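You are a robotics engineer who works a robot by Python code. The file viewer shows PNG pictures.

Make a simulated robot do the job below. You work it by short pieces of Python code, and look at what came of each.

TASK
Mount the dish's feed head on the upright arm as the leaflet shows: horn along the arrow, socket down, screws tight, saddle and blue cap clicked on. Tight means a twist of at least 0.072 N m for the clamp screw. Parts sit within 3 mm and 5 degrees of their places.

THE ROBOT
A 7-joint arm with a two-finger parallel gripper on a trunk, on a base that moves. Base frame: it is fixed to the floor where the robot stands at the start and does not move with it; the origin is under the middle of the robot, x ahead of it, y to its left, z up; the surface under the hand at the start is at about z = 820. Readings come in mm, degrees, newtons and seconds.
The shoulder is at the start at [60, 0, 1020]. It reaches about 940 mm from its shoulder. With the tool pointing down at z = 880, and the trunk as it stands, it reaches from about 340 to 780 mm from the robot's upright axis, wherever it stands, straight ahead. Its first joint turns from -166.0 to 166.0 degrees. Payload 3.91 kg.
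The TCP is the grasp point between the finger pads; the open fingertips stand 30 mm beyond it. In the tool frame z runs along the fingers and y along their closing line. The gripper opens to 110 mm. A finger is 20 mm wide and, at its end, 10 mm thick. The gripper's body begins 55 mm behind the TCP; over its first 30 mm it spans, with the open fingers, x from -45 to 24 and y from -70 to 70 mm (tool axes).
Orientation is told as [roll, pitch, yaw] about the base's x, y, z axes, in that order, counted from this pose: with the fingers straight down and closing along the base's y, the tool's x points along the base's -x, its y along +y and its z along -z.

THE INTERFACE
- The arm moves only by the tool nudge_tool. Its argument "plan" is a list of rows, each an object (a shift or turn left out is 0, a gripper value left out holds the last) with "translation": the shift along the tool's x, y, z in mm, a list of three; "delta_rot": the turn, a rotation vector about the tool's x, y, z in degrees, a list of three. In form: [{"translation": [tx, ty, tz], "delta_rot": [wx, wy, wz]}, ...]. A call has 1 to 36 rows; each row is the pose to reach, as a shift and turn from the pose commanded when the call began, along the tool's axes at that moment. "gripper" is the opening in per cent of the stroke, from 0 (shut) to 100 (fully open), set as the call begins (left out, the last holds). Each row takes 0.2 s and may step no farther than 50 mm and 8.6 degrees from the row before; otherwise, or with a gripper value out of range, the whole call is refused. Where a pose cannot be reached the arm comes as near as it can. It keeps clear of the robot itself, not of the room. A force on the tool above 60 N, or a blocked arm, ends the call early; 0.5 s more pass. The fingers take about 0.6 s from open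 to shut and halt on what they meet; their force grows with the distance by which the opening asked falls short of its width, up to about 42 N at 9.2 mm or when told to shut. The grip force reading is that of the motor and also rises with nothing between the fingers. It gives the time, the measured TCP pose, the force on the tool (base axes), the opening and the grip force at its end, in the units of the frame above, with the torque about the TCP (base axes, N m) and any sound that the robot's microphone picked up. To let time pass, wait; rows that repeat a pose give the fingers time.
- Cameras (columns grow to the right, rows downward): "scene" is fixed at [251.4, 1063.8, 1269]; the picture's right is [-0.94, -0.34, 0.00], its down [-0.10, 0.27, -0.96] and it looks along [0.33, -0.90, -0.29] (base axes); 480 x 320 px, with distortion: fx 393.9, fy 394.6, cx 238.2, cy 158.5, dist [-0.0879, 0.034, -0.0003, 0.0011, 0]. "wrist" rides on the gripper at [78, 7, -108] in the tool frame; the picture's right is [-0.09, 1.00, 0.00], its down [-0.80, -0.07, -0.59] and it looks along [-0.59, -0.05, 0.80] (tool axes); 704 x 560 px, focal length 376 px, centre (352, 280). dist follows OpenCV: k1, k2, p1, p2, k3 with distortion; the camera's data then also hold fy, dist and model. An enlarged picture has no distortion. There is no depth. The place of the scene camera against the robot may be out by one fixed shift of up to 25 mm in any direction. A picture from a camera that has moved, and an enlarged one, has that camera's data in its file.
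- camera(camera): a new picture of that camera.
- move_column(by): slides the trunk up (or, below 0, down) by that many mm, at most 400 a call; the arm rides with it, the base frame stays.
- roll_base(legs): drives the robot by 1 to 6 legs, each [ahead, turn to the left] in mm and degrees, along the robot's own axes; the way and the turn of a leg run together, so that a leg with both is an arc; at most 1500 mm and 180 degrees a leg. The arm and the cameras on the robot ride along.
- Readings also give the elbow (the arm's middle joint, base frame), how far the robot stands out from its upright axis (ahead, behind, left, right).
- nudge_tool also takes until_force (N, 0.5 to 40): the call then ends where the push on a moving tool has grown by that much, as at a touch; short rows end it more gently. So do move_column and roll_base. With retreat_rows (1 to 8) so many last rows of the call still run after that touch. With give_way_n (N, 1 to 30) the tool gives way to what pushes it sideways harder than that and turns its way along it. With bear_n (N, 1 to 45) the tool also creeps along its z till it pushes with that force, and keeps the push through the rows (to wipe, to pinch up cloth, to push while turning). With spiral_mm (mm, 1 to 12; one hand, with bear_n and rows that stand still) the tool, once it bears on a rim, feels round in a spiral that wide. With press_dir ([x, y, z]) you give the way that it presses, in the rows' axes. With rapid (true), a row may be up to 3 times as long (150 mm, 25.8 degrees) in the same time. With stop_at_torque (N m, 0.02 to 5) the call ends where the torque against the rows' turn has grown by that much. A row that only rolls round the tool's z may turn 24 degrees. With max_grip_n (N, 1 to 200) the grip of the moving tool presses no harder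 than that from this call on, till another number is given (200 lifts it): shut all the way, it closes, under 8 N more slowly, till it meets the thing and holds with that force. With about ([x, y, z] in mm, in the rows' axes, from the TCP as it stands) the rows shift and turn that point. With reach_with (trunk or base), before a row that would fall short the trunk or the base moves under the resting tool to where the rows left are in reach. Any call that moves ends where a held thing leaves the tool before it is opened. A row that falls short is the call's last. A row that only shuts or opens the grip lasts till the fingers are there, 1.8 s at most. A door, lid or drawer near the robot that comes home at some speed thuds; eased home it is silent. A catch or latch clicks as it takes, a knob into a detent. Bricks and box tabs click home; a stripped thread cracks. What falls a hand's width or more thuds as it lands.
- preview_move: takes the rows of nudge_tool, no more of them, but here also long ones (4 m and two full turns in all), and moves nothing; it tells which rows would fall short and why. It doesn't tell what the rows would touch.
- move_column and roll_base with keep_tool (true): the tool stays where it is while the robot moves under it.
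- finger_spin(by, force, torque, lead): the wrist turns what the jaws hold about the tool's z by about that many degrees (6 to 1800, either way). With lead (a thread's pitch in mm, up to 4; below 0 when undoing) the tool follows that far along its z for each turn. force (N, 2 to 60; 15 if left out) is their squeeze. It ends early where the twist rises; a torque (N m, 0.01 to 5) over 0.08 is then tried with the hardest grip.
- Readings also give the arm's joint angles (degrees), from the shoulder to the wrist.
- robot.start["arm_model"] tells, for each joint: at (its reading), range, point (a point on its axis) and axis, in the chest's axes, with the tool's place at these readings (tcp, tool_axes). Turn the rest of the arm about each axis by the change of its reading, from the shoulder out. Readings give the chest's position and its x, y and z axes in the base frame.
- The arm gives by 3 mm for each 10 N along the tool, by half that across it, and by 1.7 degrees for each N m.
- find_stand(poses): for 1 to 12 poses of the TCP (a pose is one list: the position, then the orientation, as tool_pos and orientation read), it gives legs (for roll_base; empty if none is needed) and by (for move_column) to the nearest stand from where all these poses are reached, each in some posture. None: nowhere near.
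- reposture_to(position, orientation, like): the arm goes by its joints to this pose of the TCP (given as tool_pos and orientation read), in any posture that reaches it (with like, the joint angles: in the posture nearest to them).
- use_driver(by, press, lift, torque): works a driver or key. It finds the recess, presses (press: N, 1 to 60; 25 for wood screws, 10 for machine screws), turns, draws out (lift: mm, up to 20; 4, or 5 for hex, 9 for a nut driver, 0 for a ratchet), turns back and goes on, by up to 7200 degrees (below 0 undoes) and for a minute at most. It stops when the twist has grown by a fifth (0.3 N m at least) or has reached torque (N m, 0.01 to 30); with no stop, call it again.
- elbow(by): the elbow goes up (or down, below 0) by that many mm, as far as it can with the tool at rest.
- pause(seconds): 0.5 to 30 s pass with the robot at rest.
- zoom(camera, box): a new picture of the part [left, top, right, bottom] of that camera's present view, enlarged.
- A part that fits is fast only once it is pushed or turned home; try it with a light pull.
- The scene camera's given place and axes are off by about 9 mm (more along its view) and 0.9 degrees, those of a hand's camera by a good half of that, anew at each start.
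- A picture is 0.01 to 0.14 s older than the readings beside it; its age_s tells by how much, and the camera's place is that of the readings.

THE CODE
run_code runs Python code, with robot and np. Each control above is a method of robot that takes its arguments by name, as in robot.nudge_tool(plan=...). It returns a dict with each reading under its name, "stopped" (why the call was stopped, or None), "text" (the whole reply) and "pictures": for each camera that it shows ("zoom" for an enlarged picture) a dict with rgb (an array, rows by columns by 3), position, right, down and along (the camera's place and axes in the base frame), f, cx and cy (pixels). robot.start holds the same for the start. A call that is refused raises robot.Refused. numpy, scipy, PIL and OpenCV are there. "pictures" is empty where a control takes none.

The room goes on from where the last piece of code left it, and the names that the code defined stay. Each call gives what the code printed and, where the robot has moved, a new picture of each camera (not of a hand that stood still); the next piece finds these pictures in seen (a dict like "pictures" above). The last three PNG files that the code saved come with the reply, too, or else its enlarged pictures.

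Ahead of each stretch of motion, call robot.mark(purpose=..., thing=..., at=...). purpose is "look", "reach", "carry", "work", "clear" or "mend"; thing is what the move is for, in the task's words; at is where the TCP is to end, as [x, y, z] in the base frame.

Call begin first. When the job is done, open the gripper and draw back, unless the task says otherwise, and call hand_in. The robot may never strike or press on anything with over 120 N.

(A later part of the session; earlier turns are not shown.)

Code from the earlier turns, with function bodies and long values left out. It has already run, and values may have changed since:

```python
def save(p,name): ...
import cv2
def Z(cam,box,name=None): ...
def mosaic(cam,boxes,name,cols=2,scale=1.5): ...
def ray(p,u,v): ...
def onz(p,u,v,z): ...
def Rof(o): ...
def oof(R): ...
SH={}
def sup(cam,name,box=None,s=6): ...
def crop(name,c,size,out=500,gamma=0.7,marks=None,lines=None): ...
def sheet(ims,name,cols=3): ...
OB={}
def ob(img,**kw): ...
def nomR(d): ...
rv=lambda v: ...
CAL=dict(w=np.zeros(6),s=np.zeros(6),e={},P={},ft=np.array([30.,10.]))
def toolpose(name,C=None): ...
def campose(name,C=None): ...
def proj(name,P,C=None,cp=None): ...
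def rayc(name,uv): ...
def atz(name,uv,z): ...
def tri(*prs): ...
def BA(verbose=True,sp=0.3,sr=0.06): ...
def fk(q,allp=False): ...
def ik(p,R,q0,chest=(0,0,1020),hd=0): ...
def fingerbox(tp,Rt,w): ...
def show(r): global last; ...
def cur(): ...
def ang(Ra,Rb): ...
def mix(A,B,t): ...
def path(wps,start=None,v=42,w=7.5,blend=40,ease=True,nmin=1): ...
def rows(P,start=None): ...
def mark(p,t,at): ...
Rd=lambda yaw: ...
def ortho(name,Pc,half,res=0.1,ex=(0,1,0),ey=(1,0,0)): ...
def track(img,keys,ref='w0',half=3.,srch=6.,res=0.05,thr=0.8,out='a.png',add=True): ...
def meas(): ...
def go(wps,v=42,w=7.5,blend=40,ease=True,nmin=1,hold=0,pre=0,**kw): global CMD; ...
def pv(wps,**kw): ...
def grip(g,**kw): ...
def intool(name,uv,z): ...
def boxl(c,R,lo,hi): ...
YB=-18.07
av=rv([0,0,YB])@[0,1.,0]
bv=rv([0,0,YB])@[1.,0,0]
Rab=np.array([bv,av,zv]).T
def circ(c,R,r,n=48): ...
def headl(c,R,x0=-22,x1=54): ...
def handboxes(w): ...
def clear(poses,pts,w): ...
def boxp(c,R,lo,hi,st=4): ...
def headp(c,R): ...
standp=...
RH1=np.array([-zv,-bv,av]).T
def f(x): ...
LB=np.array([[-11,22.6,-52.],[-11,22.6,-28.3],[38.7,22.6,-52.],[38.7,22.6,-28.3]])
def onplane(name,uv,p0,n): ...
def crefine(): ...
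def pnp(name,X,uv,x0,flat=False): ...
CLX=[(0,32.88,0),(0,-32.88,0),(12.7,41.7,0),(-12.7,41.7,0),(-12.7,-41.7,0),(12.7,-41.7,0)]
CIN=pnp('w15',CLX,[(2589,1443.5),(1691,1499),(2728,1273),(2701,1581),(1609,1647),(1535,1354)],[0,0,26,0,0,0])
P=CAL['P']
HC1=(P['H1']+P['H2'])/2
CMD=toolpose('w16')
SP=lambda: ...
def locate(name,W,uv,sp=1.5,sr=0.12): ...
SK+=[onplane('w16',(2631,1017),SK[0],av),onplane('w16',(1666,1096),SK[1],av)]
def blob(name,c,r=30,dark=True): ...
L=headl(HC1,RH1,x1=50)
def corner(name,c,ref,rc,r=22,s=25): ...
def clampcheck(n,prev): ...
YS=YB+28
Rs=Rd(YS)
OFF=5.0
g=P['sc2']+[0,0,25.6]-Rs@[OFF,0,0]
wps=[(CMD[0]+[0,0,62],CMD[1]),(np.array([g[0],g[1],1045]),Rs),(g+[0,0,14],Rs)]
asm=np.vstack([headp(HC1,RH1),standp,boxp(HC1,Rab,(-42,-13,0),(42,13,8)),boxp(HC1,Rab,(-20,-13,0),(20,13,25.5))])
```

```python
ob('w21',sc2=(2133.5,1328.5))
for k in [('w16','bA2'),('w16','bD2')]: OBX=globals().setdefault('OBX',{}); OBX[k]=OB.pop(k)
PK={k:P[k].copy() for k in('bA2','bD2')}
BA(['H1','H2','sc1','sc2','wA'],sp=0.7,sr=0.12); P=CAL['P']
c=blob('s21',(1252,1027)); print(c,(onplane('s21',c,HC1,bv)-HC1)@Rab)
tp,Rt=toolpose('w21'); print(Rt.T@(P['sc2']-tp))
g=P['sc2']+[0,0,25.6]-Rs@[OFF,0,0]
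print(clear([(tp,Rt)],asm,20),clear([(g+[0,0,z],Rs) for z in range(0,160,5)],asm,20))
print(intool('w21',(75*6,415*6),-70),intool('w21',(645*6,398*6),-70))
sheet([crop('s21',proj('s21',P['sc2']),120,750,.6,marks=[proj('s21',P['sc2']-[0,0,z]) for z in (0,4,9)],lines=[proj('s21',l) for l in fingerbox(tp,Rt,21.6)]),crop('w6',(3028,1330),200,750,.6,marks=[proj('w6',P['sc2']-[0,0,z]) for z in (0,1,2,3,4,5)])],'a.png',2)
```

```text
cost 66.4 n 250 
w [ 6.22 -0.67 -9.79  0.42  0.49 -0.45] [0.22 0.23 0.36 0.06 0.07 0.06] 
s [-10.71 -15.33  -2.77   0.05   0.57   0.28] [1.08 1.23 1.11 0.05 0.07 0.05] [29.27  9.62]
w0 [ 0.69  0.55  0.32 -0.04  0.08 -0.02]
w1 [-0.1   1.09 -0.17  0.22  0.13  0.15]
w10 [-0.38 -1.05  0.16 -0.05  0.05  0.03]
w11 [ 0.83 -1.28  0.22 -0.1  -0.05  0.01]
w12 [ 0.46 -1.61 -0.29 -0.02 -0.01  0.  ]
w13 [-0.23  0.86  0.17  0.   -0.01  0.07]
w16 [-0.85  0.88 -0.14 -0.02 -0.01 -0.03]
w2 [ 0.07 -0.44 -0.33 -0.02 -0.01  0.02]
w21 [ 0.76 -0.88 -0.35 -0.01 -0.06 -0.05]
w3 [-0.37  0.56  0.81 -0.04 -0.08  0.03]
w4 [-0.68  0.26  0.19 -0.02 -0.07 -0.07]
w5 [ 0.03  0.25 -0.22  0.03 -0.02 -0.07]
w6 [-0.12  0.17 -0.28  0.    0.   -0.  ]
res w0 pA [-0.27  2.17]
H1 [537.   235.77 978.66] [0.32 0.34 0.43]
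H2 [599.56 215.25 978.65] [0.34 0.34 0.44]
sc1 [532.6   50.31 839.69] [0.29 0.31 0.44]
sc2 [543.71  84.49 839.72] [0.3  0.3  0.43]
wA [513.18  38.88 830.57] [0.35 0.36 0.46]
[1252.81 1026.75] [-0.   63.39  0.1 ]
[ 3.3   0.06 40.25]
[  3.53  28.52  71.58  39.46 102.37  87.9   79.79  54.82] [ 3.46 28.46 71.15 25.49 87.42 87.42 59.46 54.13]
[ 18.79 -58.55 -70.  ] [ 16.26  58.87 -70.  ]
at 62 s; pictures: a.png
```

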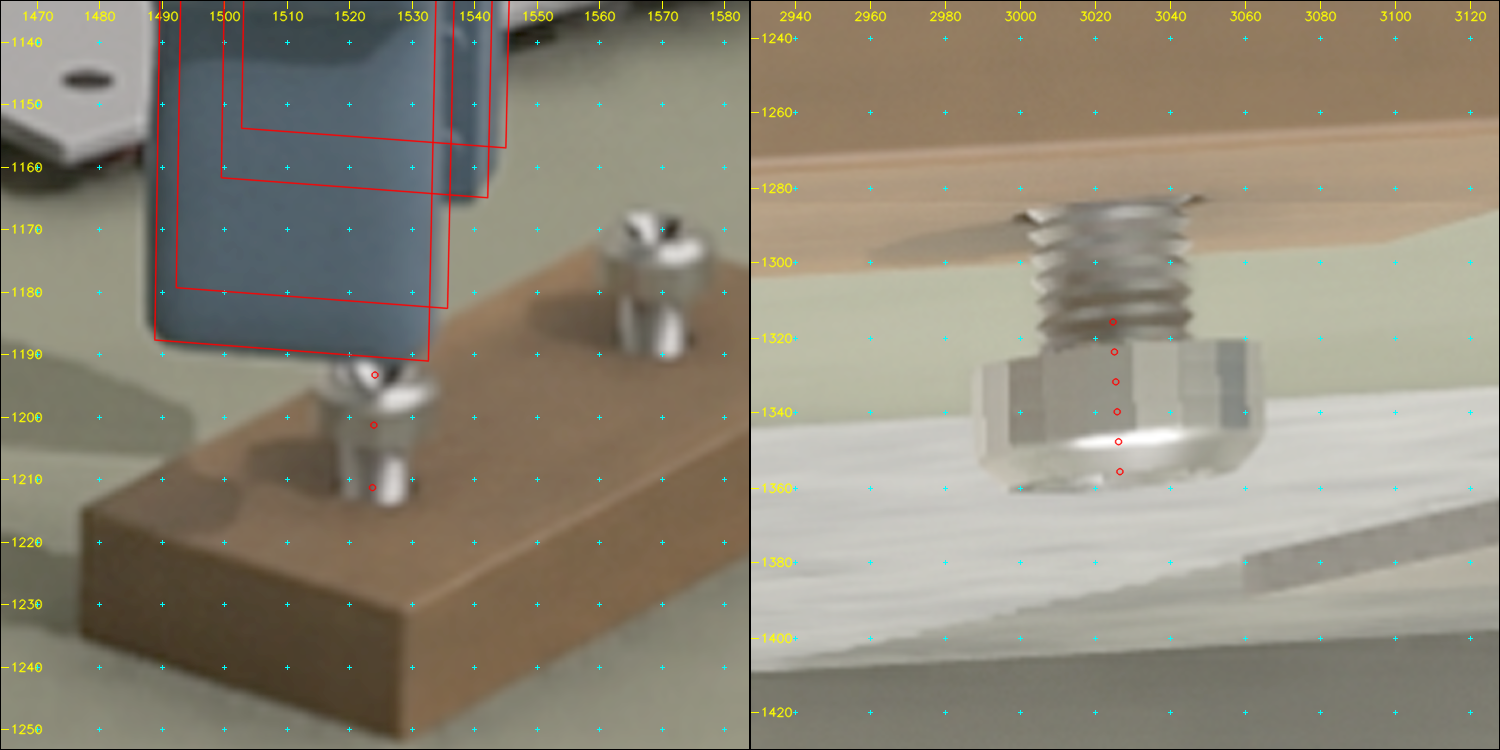

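```python
def rel(t,**kw): return go([(CMD[0]+CMD[1]@np.array(t,float),CMD[1])],**kw)
def screwcheck(n,prev,key):
    sup('wrist',n,[0,120,704,320]); CAL['e'][n]=CAL['e'][prev].copy()
    ks=['k1','k2','k3','k5','k6','aE1','aE2']
    import io,contextlib
    with contextlib.redirect_stdout(io.StringIO()): track(n,ks,ref='w3',half=4,srch=4,out='b.png',thr=0.95)
    ks=[k for k in ks if (n,k) in OB]; locate(n,[P[k] for k in ks],[OB.pop((n,k)) for k in ks])
    tp,Rt=toolpose(n); q=Rt.T@(P[key]-tp); print('screw in tool',q,oof(Rt))
    sheet([crop(n,proj(n,P[key]),500,750,.7,marks=[proj(n,P[key])])],'b.png',1); return q
rel([-1.5,0.06,15.2],v=8)
q=screwcheck('w22','w21','sc2')
```

```text
rows 4
t: 62.8
tool_pos: [550.5, 84.8, 864.4]
orientation: [0.0, 0.1, 9.8]
force: [-0.4, -0.4, 0.1]
ft_torque: [0.01, -0.02, 0.0]
width: 21.6
grip_force: 0.1
joint angles: [-39.0, 38.0, -38.9, 105.4, 31.5, 47.9, -25.6]
elbow: [274.2, 146.6, 1282.0]
joints allow a turn about the tool's z of: [220.0, -220.0]
robot x, y, heading: [1.6, -2.3, 0.2]
chest position: [-0.3, 1.0, 998.4]
aim [550.21  85.51 864.01] [0.   0.   9.93] meas [550.63  86.56 864.76] [-0.04  0.08  9.81]
locate [-0.57 -0.52  0.79  0.    0.03 -0.07] res [-0.2  0.1  0.2  0.  -0.1 -0.2  0.1 -0.1  0.   0.1]
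screw in tool [ 6.65 -1.16 25.99] [-0.06  0.1   9.74]
at 63 s; pictures: scene, wrist, b.png
```

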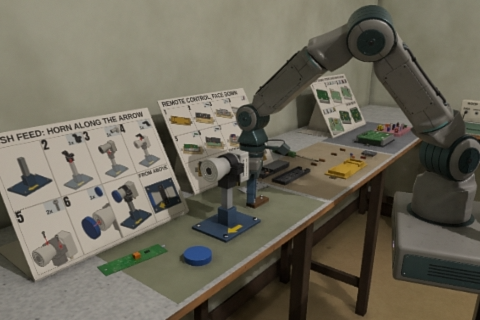

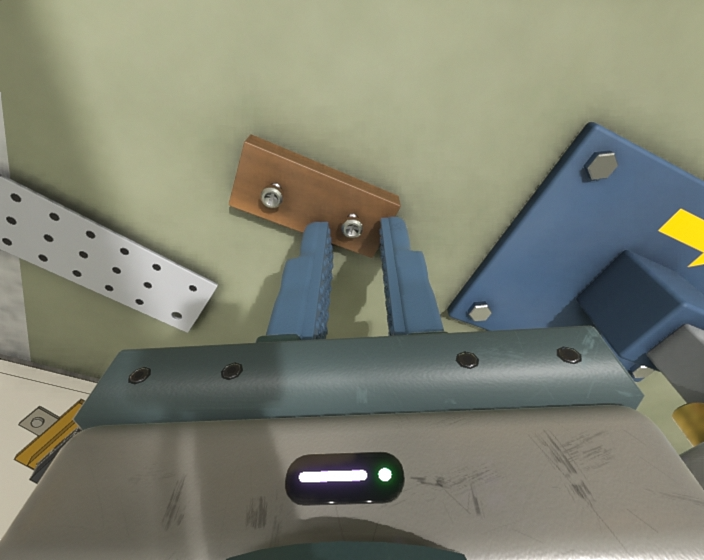

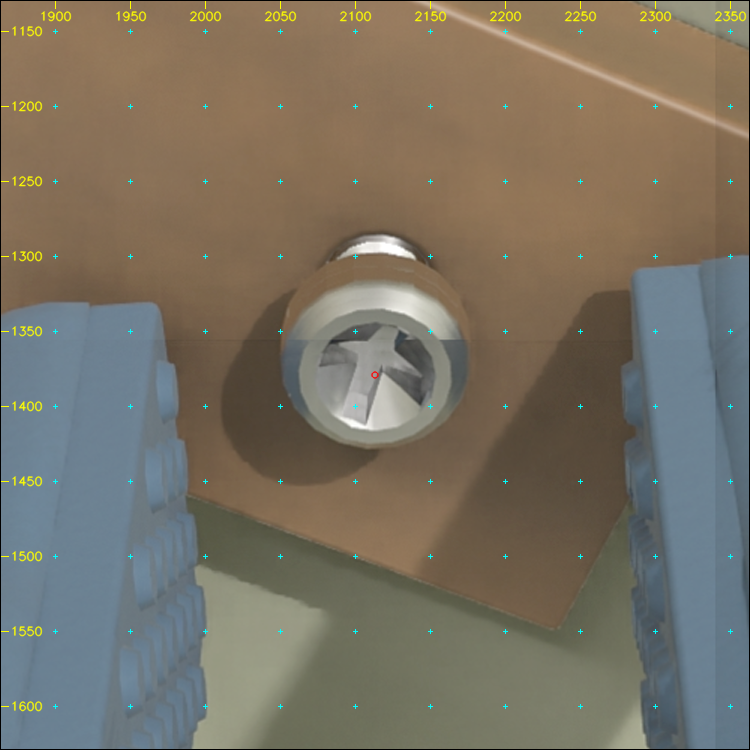

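```python
rel([1.3,-1.1,1.0],ease=False)
q=screwcheck('w23','w22','sc2')
if abs(q[1])<0.8 and 3.5<q[0]<6.8:
    grip(0,max_grip_n=20)
    q=screwcheck('w24','w23','sc2')
```

```text
rows 1
t: 63.3
tool_pos: [548.5, 85.0, 863.4]
orientation: [0.1, 0.1, 9.8]
force: [-0.2, -0.4, 0.5]
ft_torque: [0.02, 0.01, -0.01]
width: 21.6
grip_force: 0.1
joint angles: [-38.8, 37.9, -38.8, 105.8, 31.5, 47.5, -25.9]
elbow: [274.2, 146.6, 1282.0]
joints allow a turn about the tool's z of: [220.0, -220.0]
robot x, y, heading: [1.6, -2.3, 0.2]
chest position: [-0.4, 0.8, 998.4]
aim [549.12  84.2  863.01] [0.   0.   9.93] meas [549.47  85.08 862.99] [0.02 0.07 9.76]
locate [-1.5   0.18  1.47 -0.02  0.02  0.01] res [-0.   0.2  0.2 -0.3  0.   0.3 -0.2 -0.2  0.   0. ]
screw in tool [ 4.71  0.01 24.57] [-0.03  0.09  9.75]
t: 64.5
tool_pos: [549.4, 85.2, 863.7]
orientation: [0.0, 0.1, 9.8]
force: [-0.7, -0.2, 0.6]
mean force: [-0.03, -0.02, 0.16]
ft_torque: [0.0, 0.01, -0.01]
width: 8.0
grip_force: 24.8
joint angles: [-38.8, 38.0, -38.7, 105.7, 31.5, 47.6, -25.8]
elbow: [274.2, 146.6, 1282.0]
joints allow a turn about the tool's z of: [220.0, -220.0]
robot x, y, heading: [1.6, -2.3, 0.2]
chest position: [-0.3, 0.9, 998.4]
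locate [-0.94 -0.99  1.29 -0.06  0.   -0.02] res [-0.2 -0.1  0.1 -0.1  0.1  0.2 -0.   0.1 -0.   0. ]
screw in tool [ 5.33 -0.5  23.97] [-0.03  0.17  9.76]
at 65 s; pictures: scene, wrist, b.png
```

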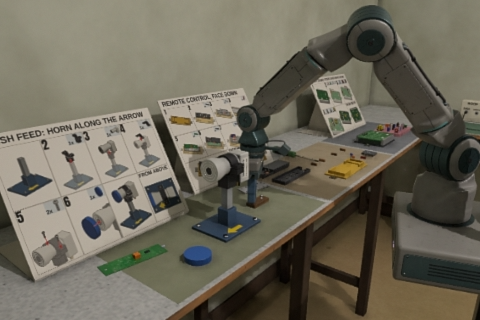

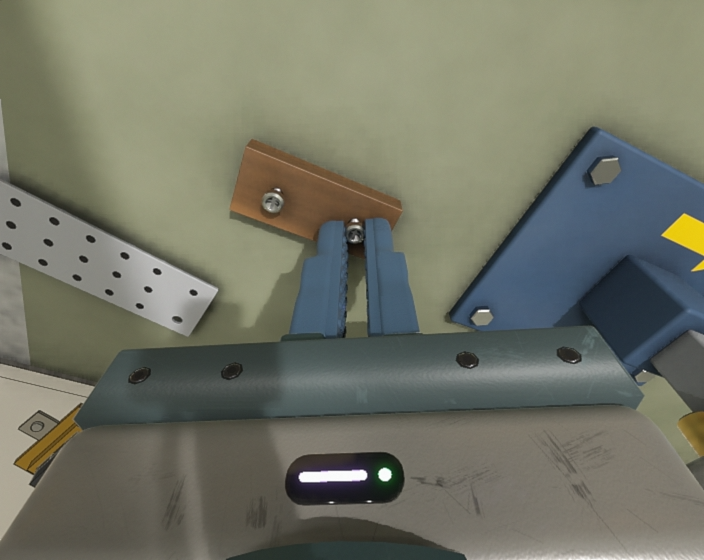

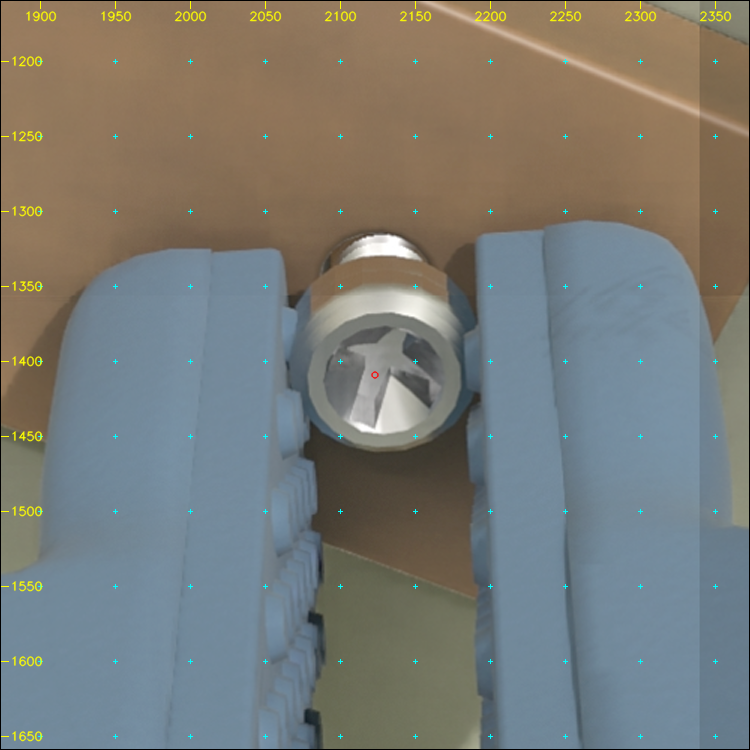

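```python
SIN=np.array([5.3,0,24.0]); Ri=Rd(YB+18)
hov=P['H2']+[0,0,8.3+4+19.7]-Ri@SIN; print(hov)
CMD=mix(CMD,toolpose('w24'),.5)
mark('carry','clamp screw',hov-[0,0,13])
wps=[(CMD[0]+[0,0,40],CMD[1]),(np.array([CMD[0][0]+5,CMD[0][1]-3,1075]),CMD[1]),(hov+[0,0,40],Ri),(hov,Ri)]
print(clear(path(wps,CMD,v=5,blend=35),np.vstack([asm]),9))
go(wps,blend=35,v=36)
sup('wrist','w25',[100,0,704,340]); sup('scene','s25',[190,130,270,200]); SH['s25']['same']='w25'
tp,Rt=toolpose('w25'); S=[tp+Rt@(SIN+[0,0,z]) for z in (0,4.2,19.7)]
sheet([crop('w25',(2130,1300),500,750,.55,marks=[proj('w25',q) for q in S+[P['H2']+[0,0,8.3]]]),crop('s25',proj('s25',S[1]),120,750,.5,marks=[proj('s25',q) for q in S+[P['H2']+[0,0,8.3]]])],'a.png',2)
```

```text
[ 604.86  215.25 1034.65]
[ 3.84 28.83 71.11 25.54  9.8  28.61  3.88 27.09]
rows 13
t: 67.5
tool_pos: [604.7, 214.2, 1032.7]
orientation: [0.1, 0.2, 0.2]
force: [-0.9, 0.0, -0.2]
ft_torque: [-0.01, 0.01, -0.01]
width: 8.0
grip_force: 25.4
joint angles: [-46.5, 38.9, -43.3, 72.8, 26.3, 78.3, 4.2]
elbow: [258.3, 172.3, 1278.3]
joints allow a turn about the tool's z of: [190.0, -200.0]
robot x, y, heading: [1.6, -2.3, 0.2]
chest position: [-0.4, 0.9, 998.3]
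aim [ 604.86  215.25 1034.65] [ 0.    0.   -0.07] meas [ 604.11  215.53 1033.89] [0.12 0.16 0.18]
at 68 s; pictures: scene, wrist, a.png
```

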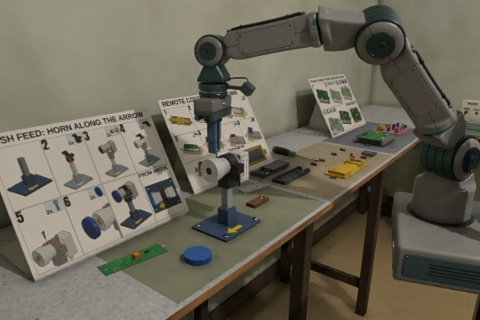

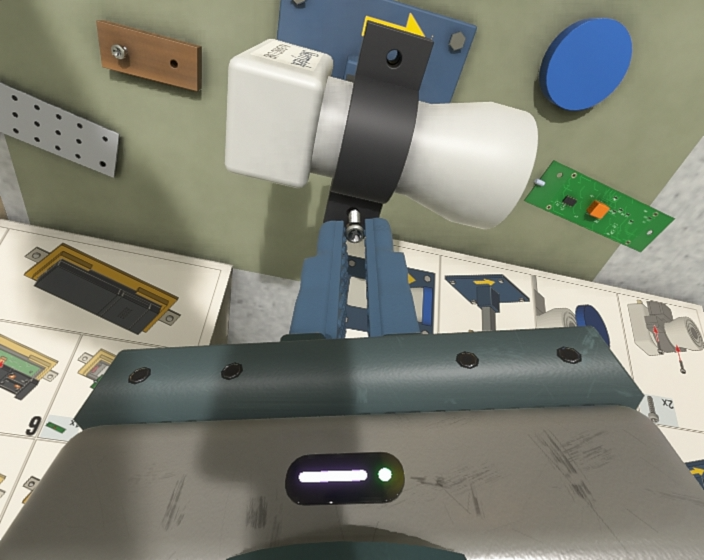

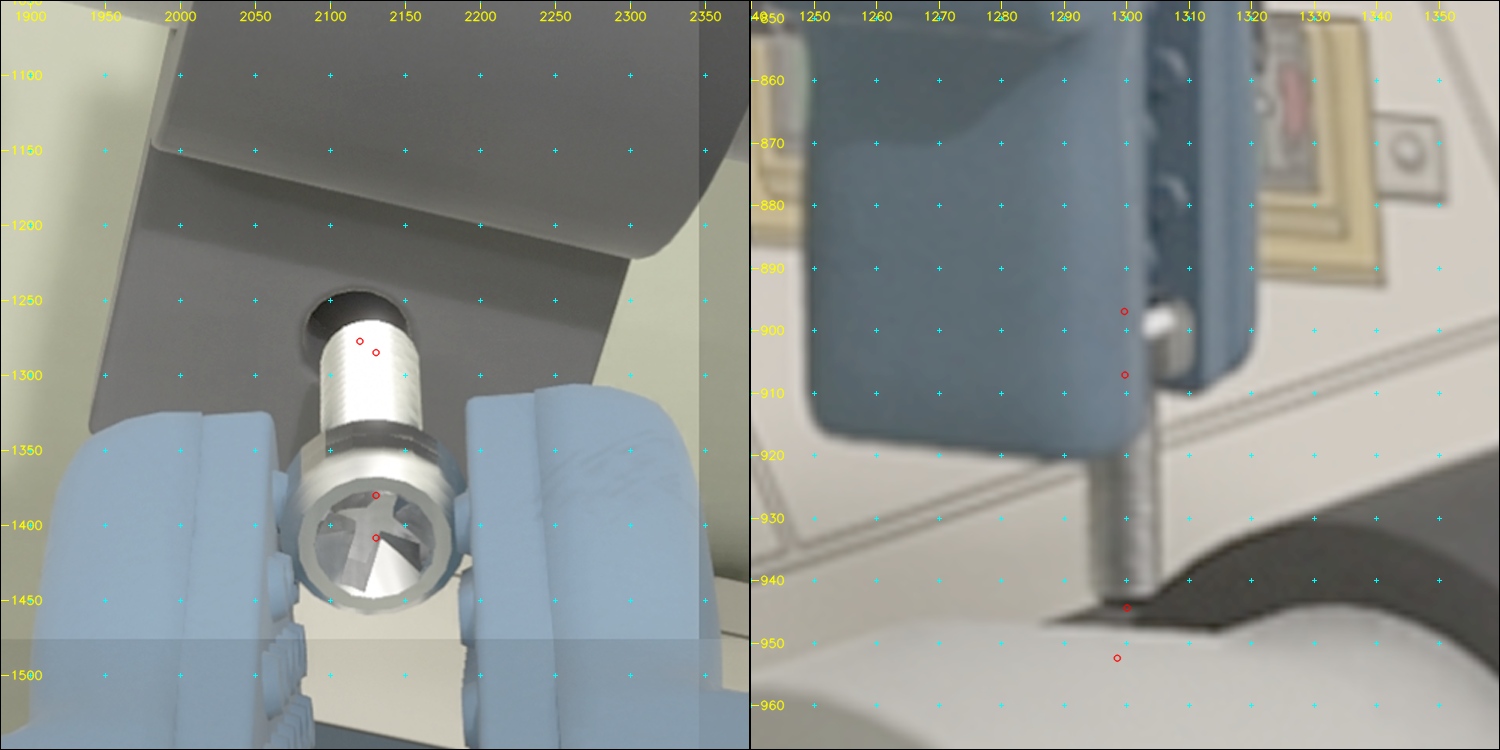

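```python
import io,contextlib
def loc_auto(n,ks=('k1','k2','k3','k5','k6','aE1','aE2','aW1','aT'),W=[],uv=[]):
    with contextlib.redirect_stdout(io.StringIO()): track(n,ks,ref='w3',half=3,srch=4,out='c.png',thr=0.95)
    ks=[k for k in ks if (n,k) in OB]; print(ks); locate(n,[P[k] for k in ks]+list(W),[OB.pop((n,k)) for k in ks]+list(uv))
HC1=(P['H1']+P['H2'])/2; SZ=HC1[2]; HC1[2]=SZ+0.7
C1=P['H1']+[0,0,8.3]; C2=P['H2']+[0,0,8.3]
loc_auto('w25',W=[C2],uv=[(2117,1277)])
tp,Rt=toolpose('w25')
T,e=tri(('w25',(2126,1292)),('s25',(1299.5,941))); print('tip',Rt.T@(T-tp),e,(T-C2)@Rab)
print('head',intool('w25',(2129,1410),24),'tip@42.5',intool('w25',(2126,1292),42.5),'hole',Rt.T@(C2-tp))
sheet([crop('w25',proj('w25',C1),500,750,.5,marks=[proj('w25',C1)])],'a.png',1); print(proj('w25',C1))
```

```text
['k3', 'aE1', 'aW1']
locate [ 0.04  0.36  0.   -0.19 -0.04 -0.07] res [-0.3 -0.3 -0.3  0.9  0.1 -0.5  0.3 -0.1]
tip [ 5.21 -0.33 42.37] [0.16, 0.16] [-1.15  0.49  5.08]
head [ 5.2  -0.13 24.  ] tip@42.5 [ 5.32 -0.37 42.5 ] hole [ 4.26 -1.15 47.45]
[2365.2   352.07]
at 68 s; pictures: c.png, a.png
```

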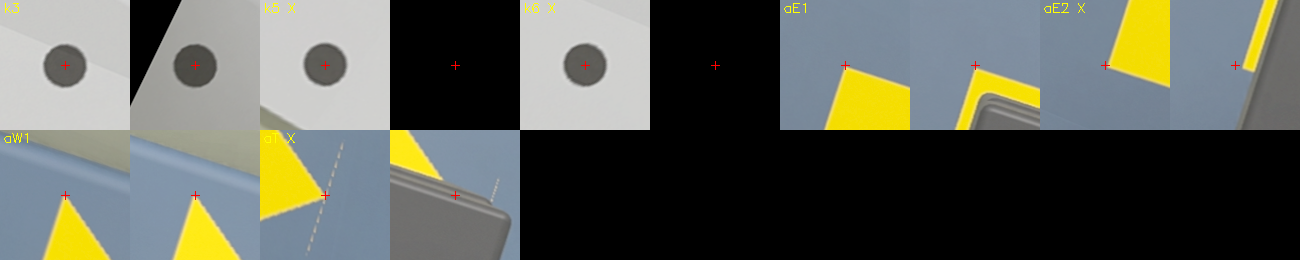

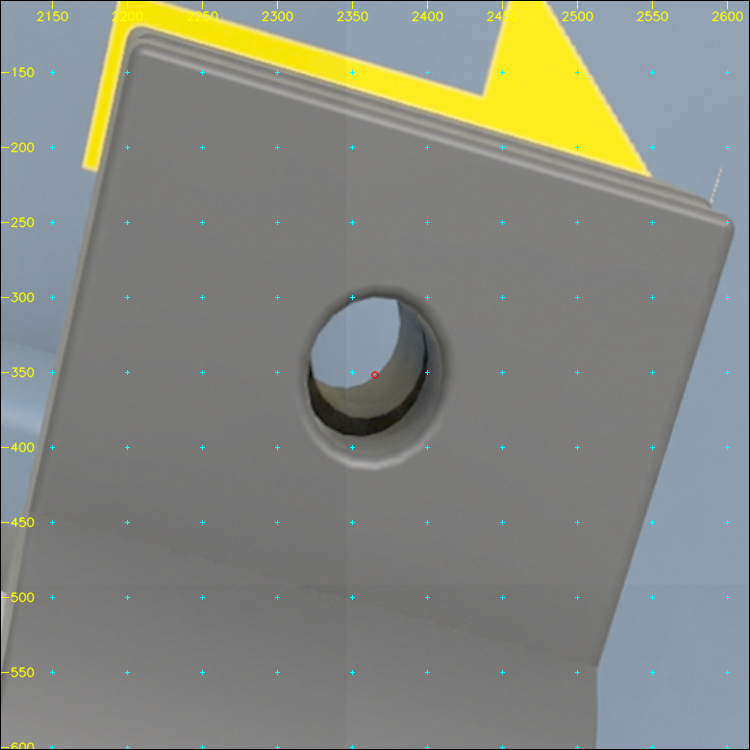

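```python
TIP=np.array([5.25,-0.35,42.5])
OB[('w25','C1')]=np.array([2365,353.]); CAL['P']['C1']=atz('w25',(2365,353.),C1[2]); P=CAL['P']
def tipcheck(n,prev,C):
    sup('wrist',n,[60,0,480,280]); CAL['e'][n]=CAL['e'][prev].copy()
    with contextlib.redirect_stdout(io.StringIO()): track(n,['C1'],ref='w25',half=12,srch=3,out='c.png',thr=0.6,res=0.05)
    loc_auto(n,W=[P['C1']]*2,uv=[OB.pop((n,'C1'))]*2)
    tp,Rt=toolpose(n); q=Rt.T@(C-tp)-TIP; print('hole - tip (tool)',q,oof(Rt))
    sheet([crop(n,(2130,1330),400,700,.55,marks=[proj(n,C),proj(n,tp+Rt@TIP)])],'c.png',1); return q
rel([-1.0,-0.8,4.0],v=3,ease=False)
q=tipcheck('w26','w25',C2)
```

```text
rows 2
t: 68.3
tool_pos: [605.2, 213.9, 1029.8]
orientation: [0.2, 0.1, -0.2]
force: [0.8, -0.4, 0.1]
ft_torque: [0.0, -0.02, 0.03]
width: 8.0
grip_force: 24.9
joint angles: [-46.4, 39.1, -43.3, 73.2, 26.5, 77.7, 4.5]
elbow: [261.7, 172.5, 1277.4]
joints allow a turn about the tool's z of: [190.0, -200.0]
robot x, y, heading: [1.6, -2.3, 0.2]
chest position: [-0.3, 1.0, 998.3]
aim [ 605.85  214.45 1030.65] [ 0.    0.   -0.07] meas [ 604.64  214.91 1030.57] [ 0.15  0.13 -0.28]
['k3', 'k5', 'aW1']
locate [ 0.07  0.24 -0.71 -0.21 -0.1  -0.11] res [-0.2  0.1  0.1 -0.2 -0.5  0.4  0.2 -0.1  0.2 -0.1]
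hole - tip (tool) [-0.36  0.04  0.73] [-0.08  0.03 -0.41]
at 68 s; pictures: scene, wrist, c.png
```

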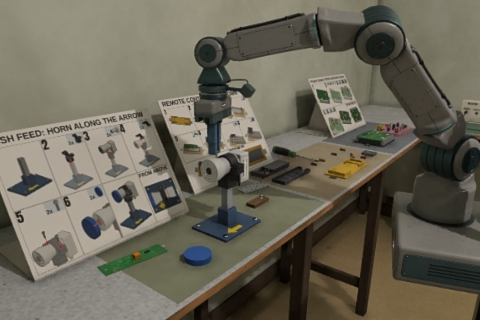

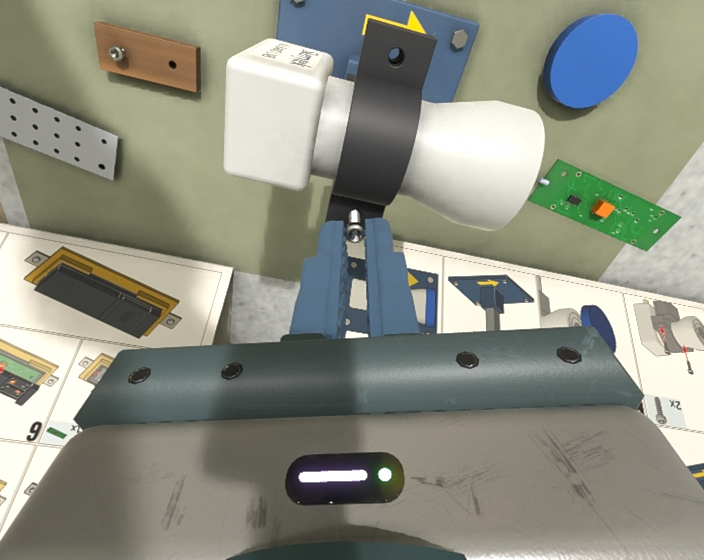

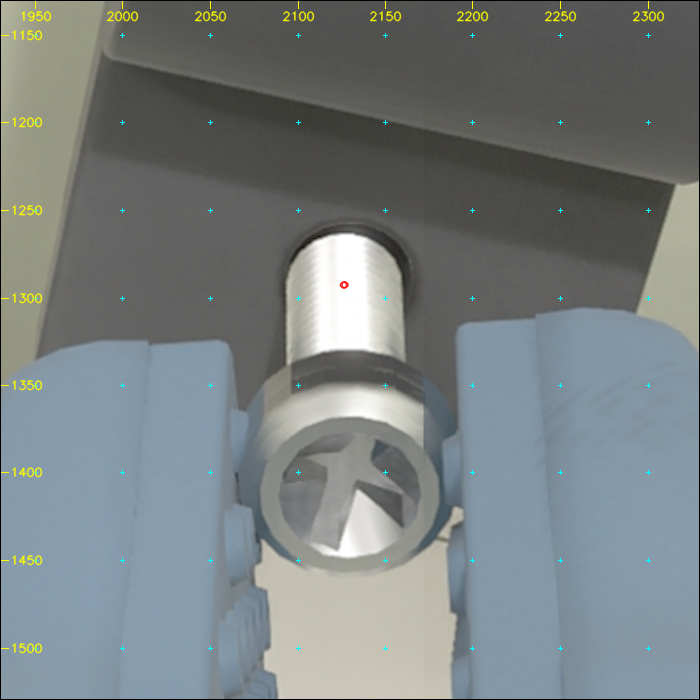

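```python
m0=meas(); c0=CMD
rel([-0.25,0.15,11.0],v=1.6,ease=False,until_force=2)
print((meas()[0]-m0[0]))
q=tipcheck('w27','w26',C2)
```

```text
rows 7
t: 70.3
tool_pos: [605.9, 213.8, 1022.0]
orientation: [0.2, 0.2, -0.2]
force: [-0.3, -0.2, -0.1]
ft_torque: [0.02, 0.01, -0.01]
width: 8.0
grip_force: 24.8
joint angles: [-47.1, 40.0, -44.6, 73.9, 27.8, 77.0, 3.5]
elbow: [258.6, 174.9, 1272.3]
joints allow a turn about the tool's z of: [190.0, -200.0]
robot x, y, heading: [1.6, -2.3, 0.2]
chest position: [-0.4, 1.0, 998.6]
stopped in row 7: the force on the tool changed by as much as was asked; the commanded pose now lies on the row's line, as far along as the tool got
aim [ 606.1   214.6  1019.65] [ 0.    0.   -0.07] meas [ 606.24  214.28 1021.22] [ 0.17  0.16 -0.33]
[ 1.61 -0.62 -9.34]
['k3', 'k5']
locate [-1.39  0.93  2.04 -0.09 -0.07  0.09] res [-0.1  0.5  0.  -0.2  0.  -0.1  0.  -0.1]
hole - tip (tool) [ 0.18  0.21 -6.5 ] [ 0.07  0.06 -0.31]
at 72 s; pictures: scene, wrist, c.png
```

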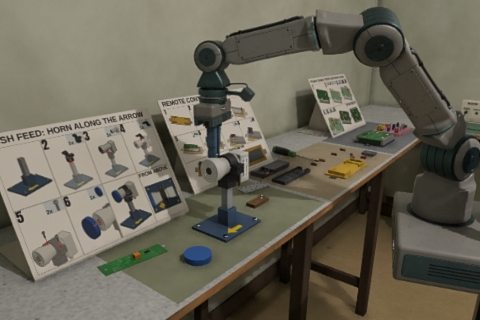

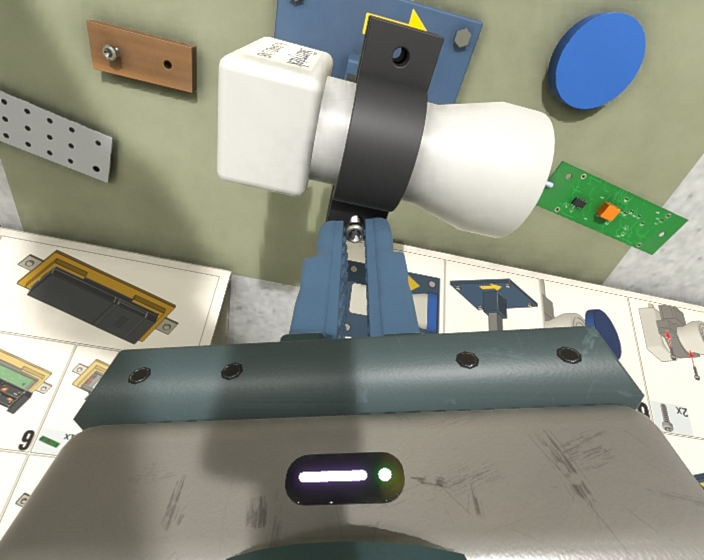

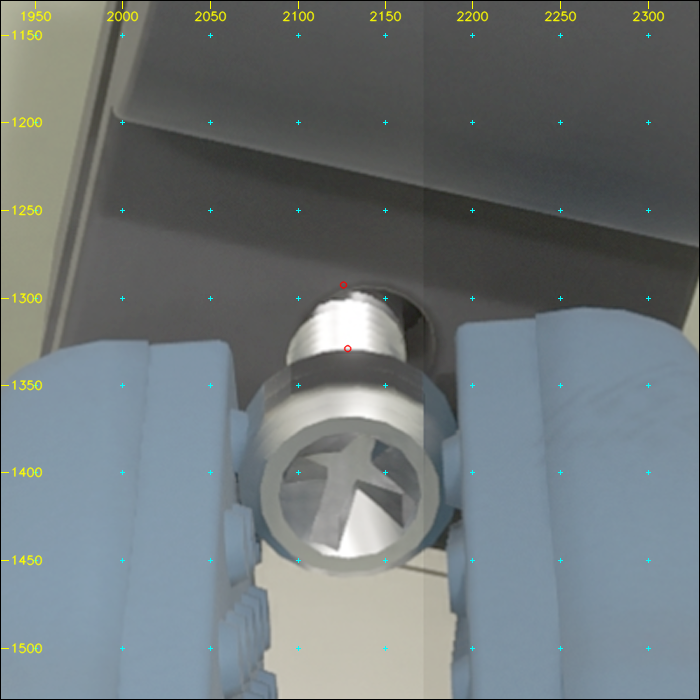

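```python
sup('wrist','w28',[0,0,704,330]); sup('scene','s28',[190,130,270,200]); SH['s28']['same']='w28'
sheet([crop('w26',(2370,380),600,533,.5),crop('w27',(2400,380),600,533,.5),crop('w28',(2400,380),600,533,.5),crop('s25',(1400,985),160,533,.45),crop('s28',(1400,985),160,533,.45),crop('s28',(1310,935),120,533,.45)],'a.png',3)
sheet([crop('w26',(2130,1200),600,750,.45),crop('w28',(2130,1200),600,750,.45)],'b.png',2)
c=blob('s28',(1252,1027)); print(c,(onplane('s28',c,HC1,bv)-HC1)@Rab)
```

```text
[1252.64 1026.76] [-0.   63.57  0.11]
at 73 s; pictures: a.png, b.png
```

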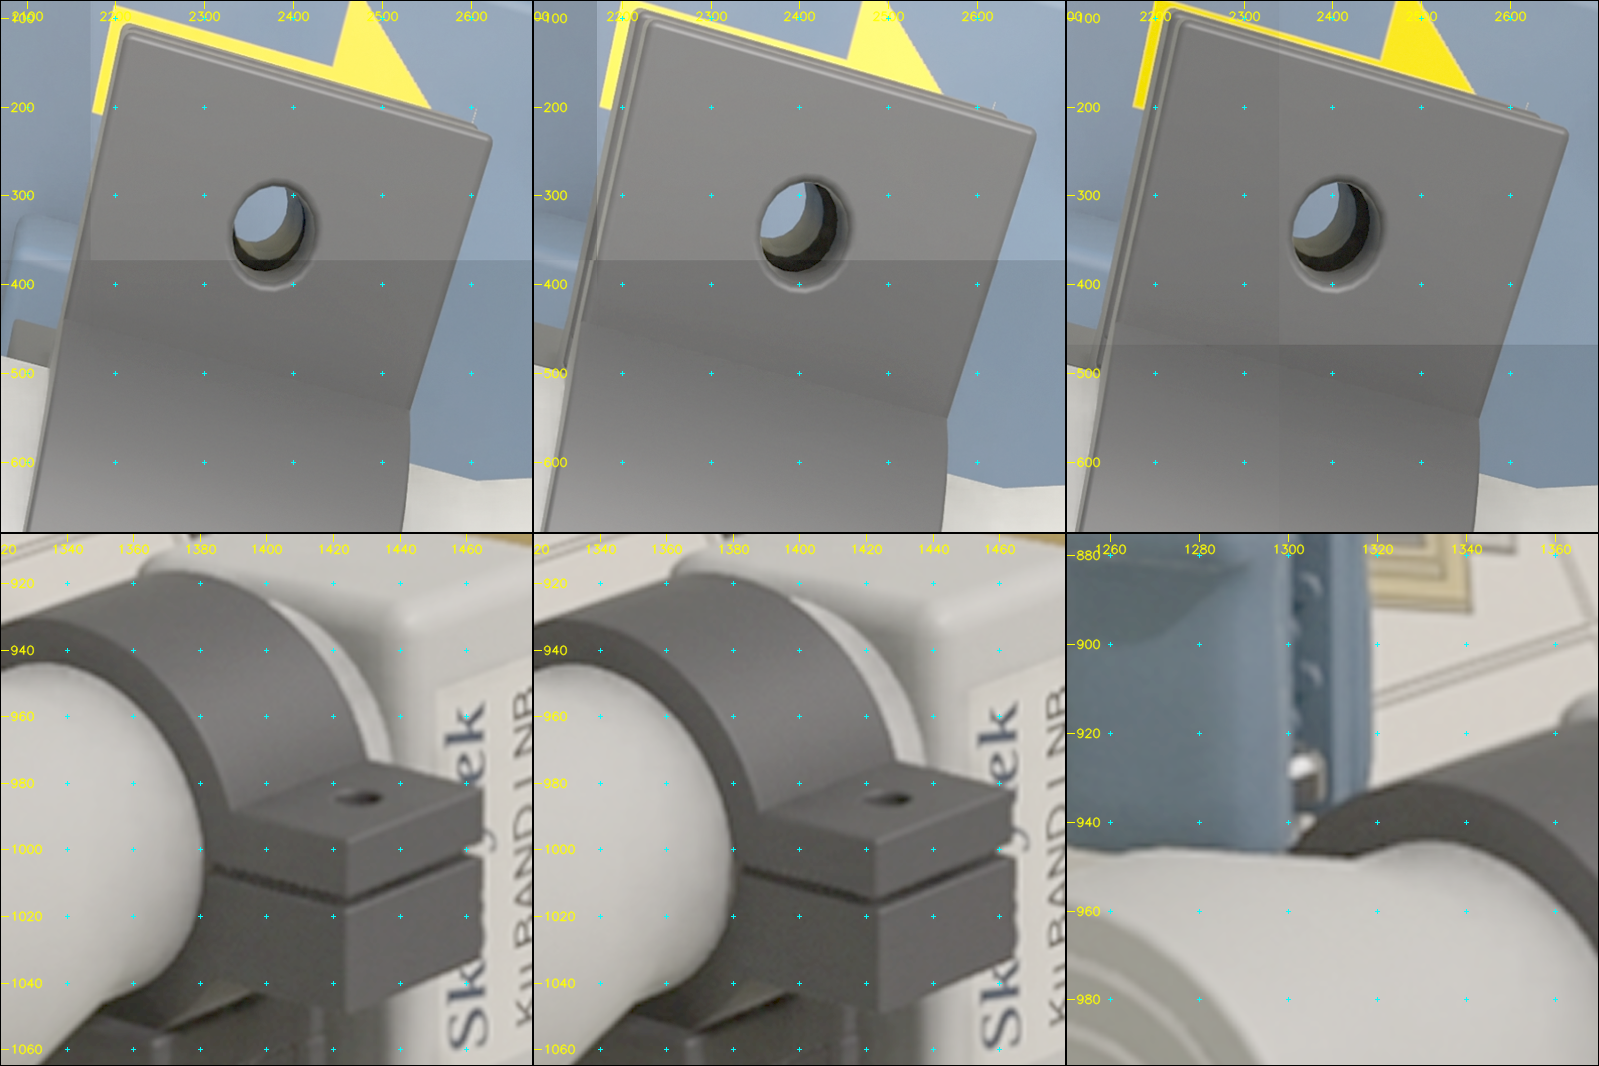

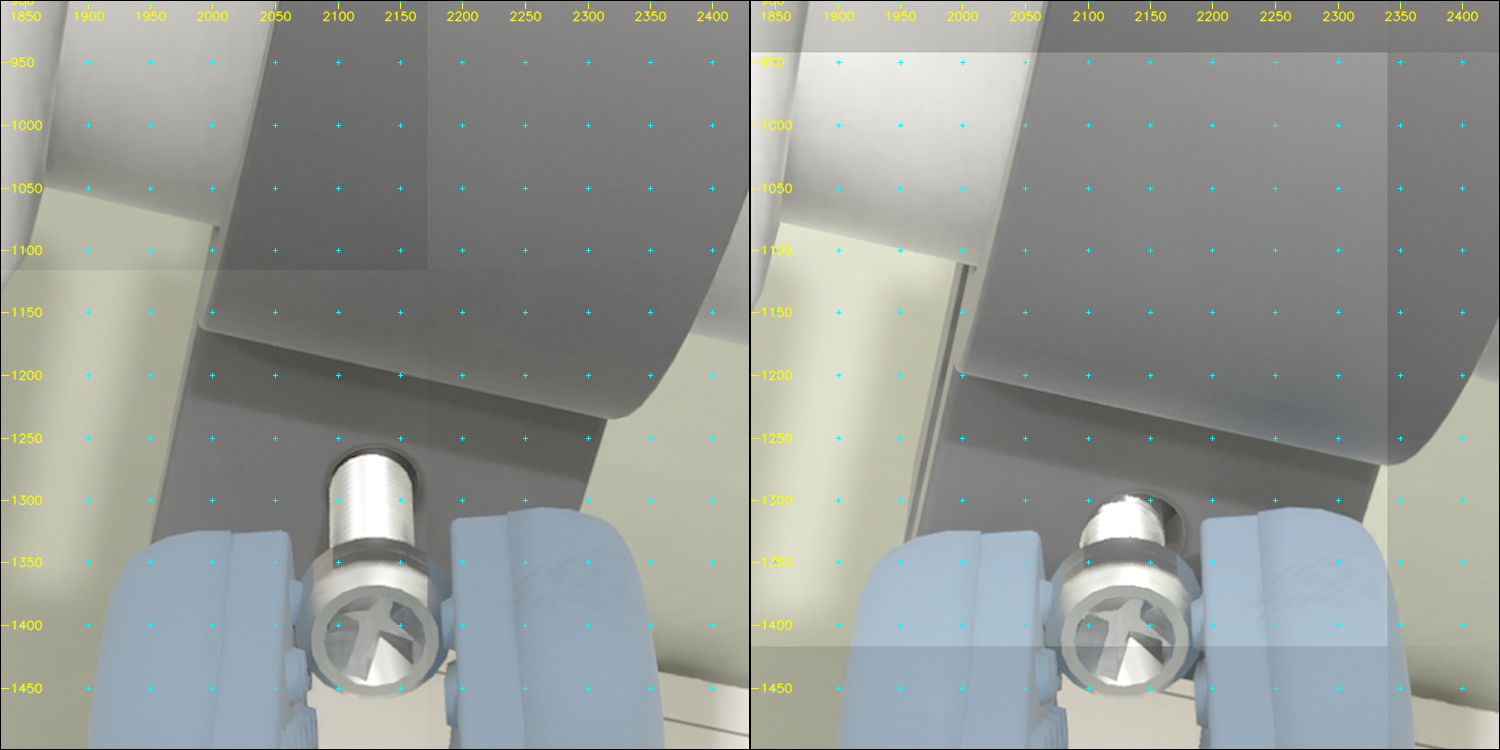

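```python
CAL['e']['w28']=CAL['e']['w26'].copy(); loc_auto('w28',ks=('k1','k2','k3','k5','k6','aW1','bB'))
tp,Rt=toolpose('w28'); print((tp+Rt@TIP-P['H2'])@Rab)
mark('work','clamp screw',CMD[0])
ax=CMD[0]+CMD[1]@TIP
def about(ax,deg,dz,base): 
    Rz=rv([0,0,deg]); return (ax+Rz@(base[0]-ax)+[0,0,dz],Rz@base[1])
b0=CMD; m0=meas()
go([about(ax,0,-1.2,b0)]+[about(ax,-a,-1.3,b0) for a in (12,24,36)],w=9,v=1.2,blend=0.01,ease=False,hold=1)
m1=meas(); print((m1[0]+m1[1]@TIP-m0[0]-m0[1]@TIP)@Rab)
sup('wrist','w29',[0,0,704,330])
sheet([crop('w29',(2130,1250),600,750,.45),crop('w29',proj('w29',C1),600,750,.45)],'b.png',2)
```

```text
['k3', 'k5', 'k6', 'aW1']
locate [-0.55  0.29  1.67 -0.04  0.02 -0.01] res [ 0.1 -0.1 -0.3 -0.1  0.   0.3  0.1 -0. ]
[ 1.14 -0.48  1.42]
rows 6
t: 74.2
tool_pos: [604.3, 211.8, 1019.8]
orientation: [0.2, -0.2, -36.2]
force: [-2.3, 0.8, 0.5]
ft_torque: [-0.02, 0.12, -0.02]
width: 8.0
grip_force: 24.9
joint angles: [-50.4, 41.7, -51.1, 75.1, 32.0, 77.5, 36.4]
elbow: [256.7, 186.6, 1265.8]
joints allow a turn about the tool's z of: [150.0, -230.0]
robot x, y, heading: [1.6, -2.3, 0.2]
chest position: [-0.5, 1.0, 998.6]
aim [ 605.33  211.09 1019.92] [  0.17   0.16 -36.33] meas [ 605.    211.53 1020.93] [  0.17  -0.23 -36.23]
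[-0.26  0.29 -0.33]
at 74 s; pictures: scene, wrist, c.png, b.png
```

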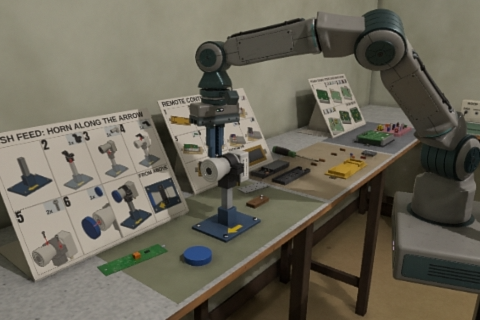

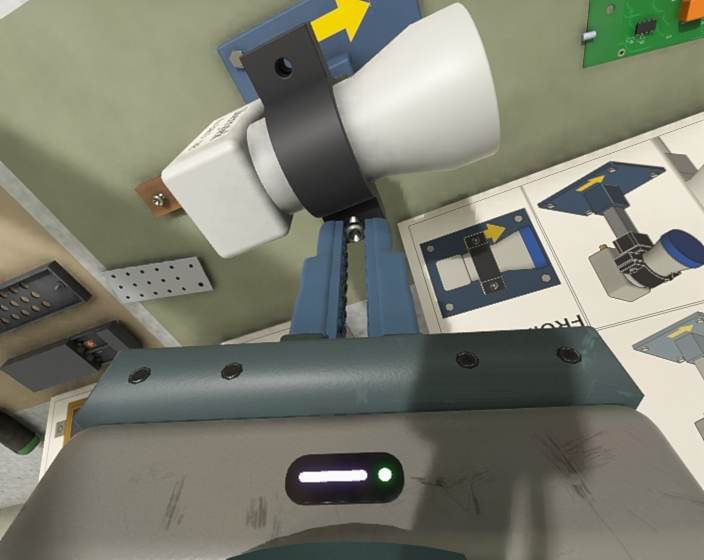

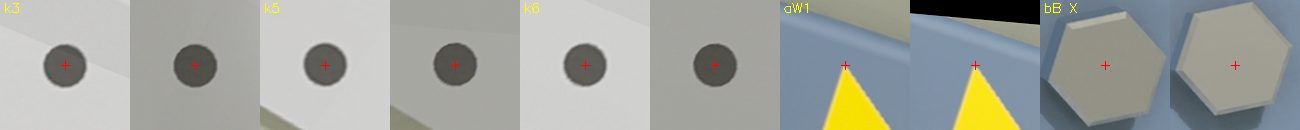

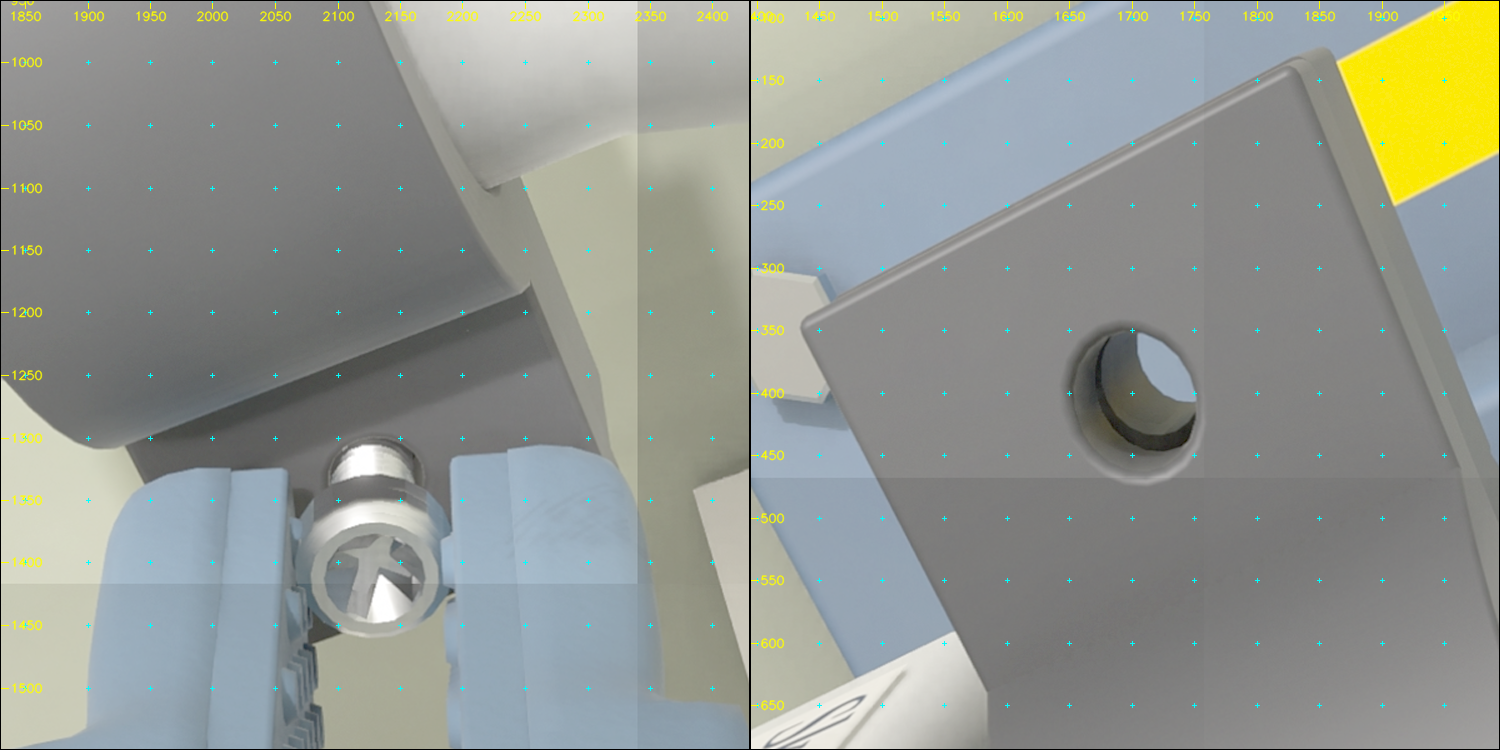

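```python
CAL['e']['w29']=CAL['e']['w28'].copy(); loc_auto('w29',ks=('k1','k2','k3','k5','k6','aW2','aT','aE1'))
tp,Rt=toolpose('w29'); print('tip',(tp+Rt@TIP-P['H2'])@Rab,'head',(tp+Rt@intool('w29',(2130.5,1412),24)-P['H2'])@Rab,'C1',(atz('w29',(1700,408),C1[2])-C1)@Rab,'C2',(atz('w29',(2131,1333),C1[2])-C2)@Rab)
m1=meas()
go([(CMD[0]+[0,0,2.6]-0.4*bv,CMD[1])],ease=False,hold=2)
print(meas()[0]-m1[0])
```

```text
['k1', 'k2', 'k3', 'k5', 'k6', 'aW2']
locate [-0.67  0.57  0.02  0.    0.03 -0.09] res [-0.2  0.2  0.  -0.2  0.1 -0.2 -0.  -0.1 -0.   0.   0.1  0.1]
tip [ 0.87 -0.17  0.26] head [ 1.09  0.04 18.76] C1 [0.3  0.17 0.  ] C2 [0.34 0.42 0.01]
rows 3
t: 75.2
tool_pos: [604.9, 210.1, 1022.1]
orientation: [0.2, -0.3, -36.2]
force: [0.0, 0.3, -0.4]
mean force: [0.37, -0.14, -0.26]
ft_torque: [0.0, 0.0, 0.01]
width: 8.0
grip_force: 24.8
joint angles: [-50.6, 41.4, -51.2, 75.2, 31.8, 77.5, 36.4]
elbow: [249.7, 184.7, 1268.1]
joints allow a turn about the tool's z of: [150.0, -230.0]
robot x, y, heading: [1.6, -2.3, 0.2]
chest position: [-0.4, 1.0, 998.6]
aim [ 604.95  211.21 1022.52] [  0.17   0.16 -36.33] meas [ 603.97  211.85 1022.46] [  0.2   -0.37 -36.17]
[-0.99  0.3   1.53]
at 75 s; pictures: scene, wrist, c.png
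```

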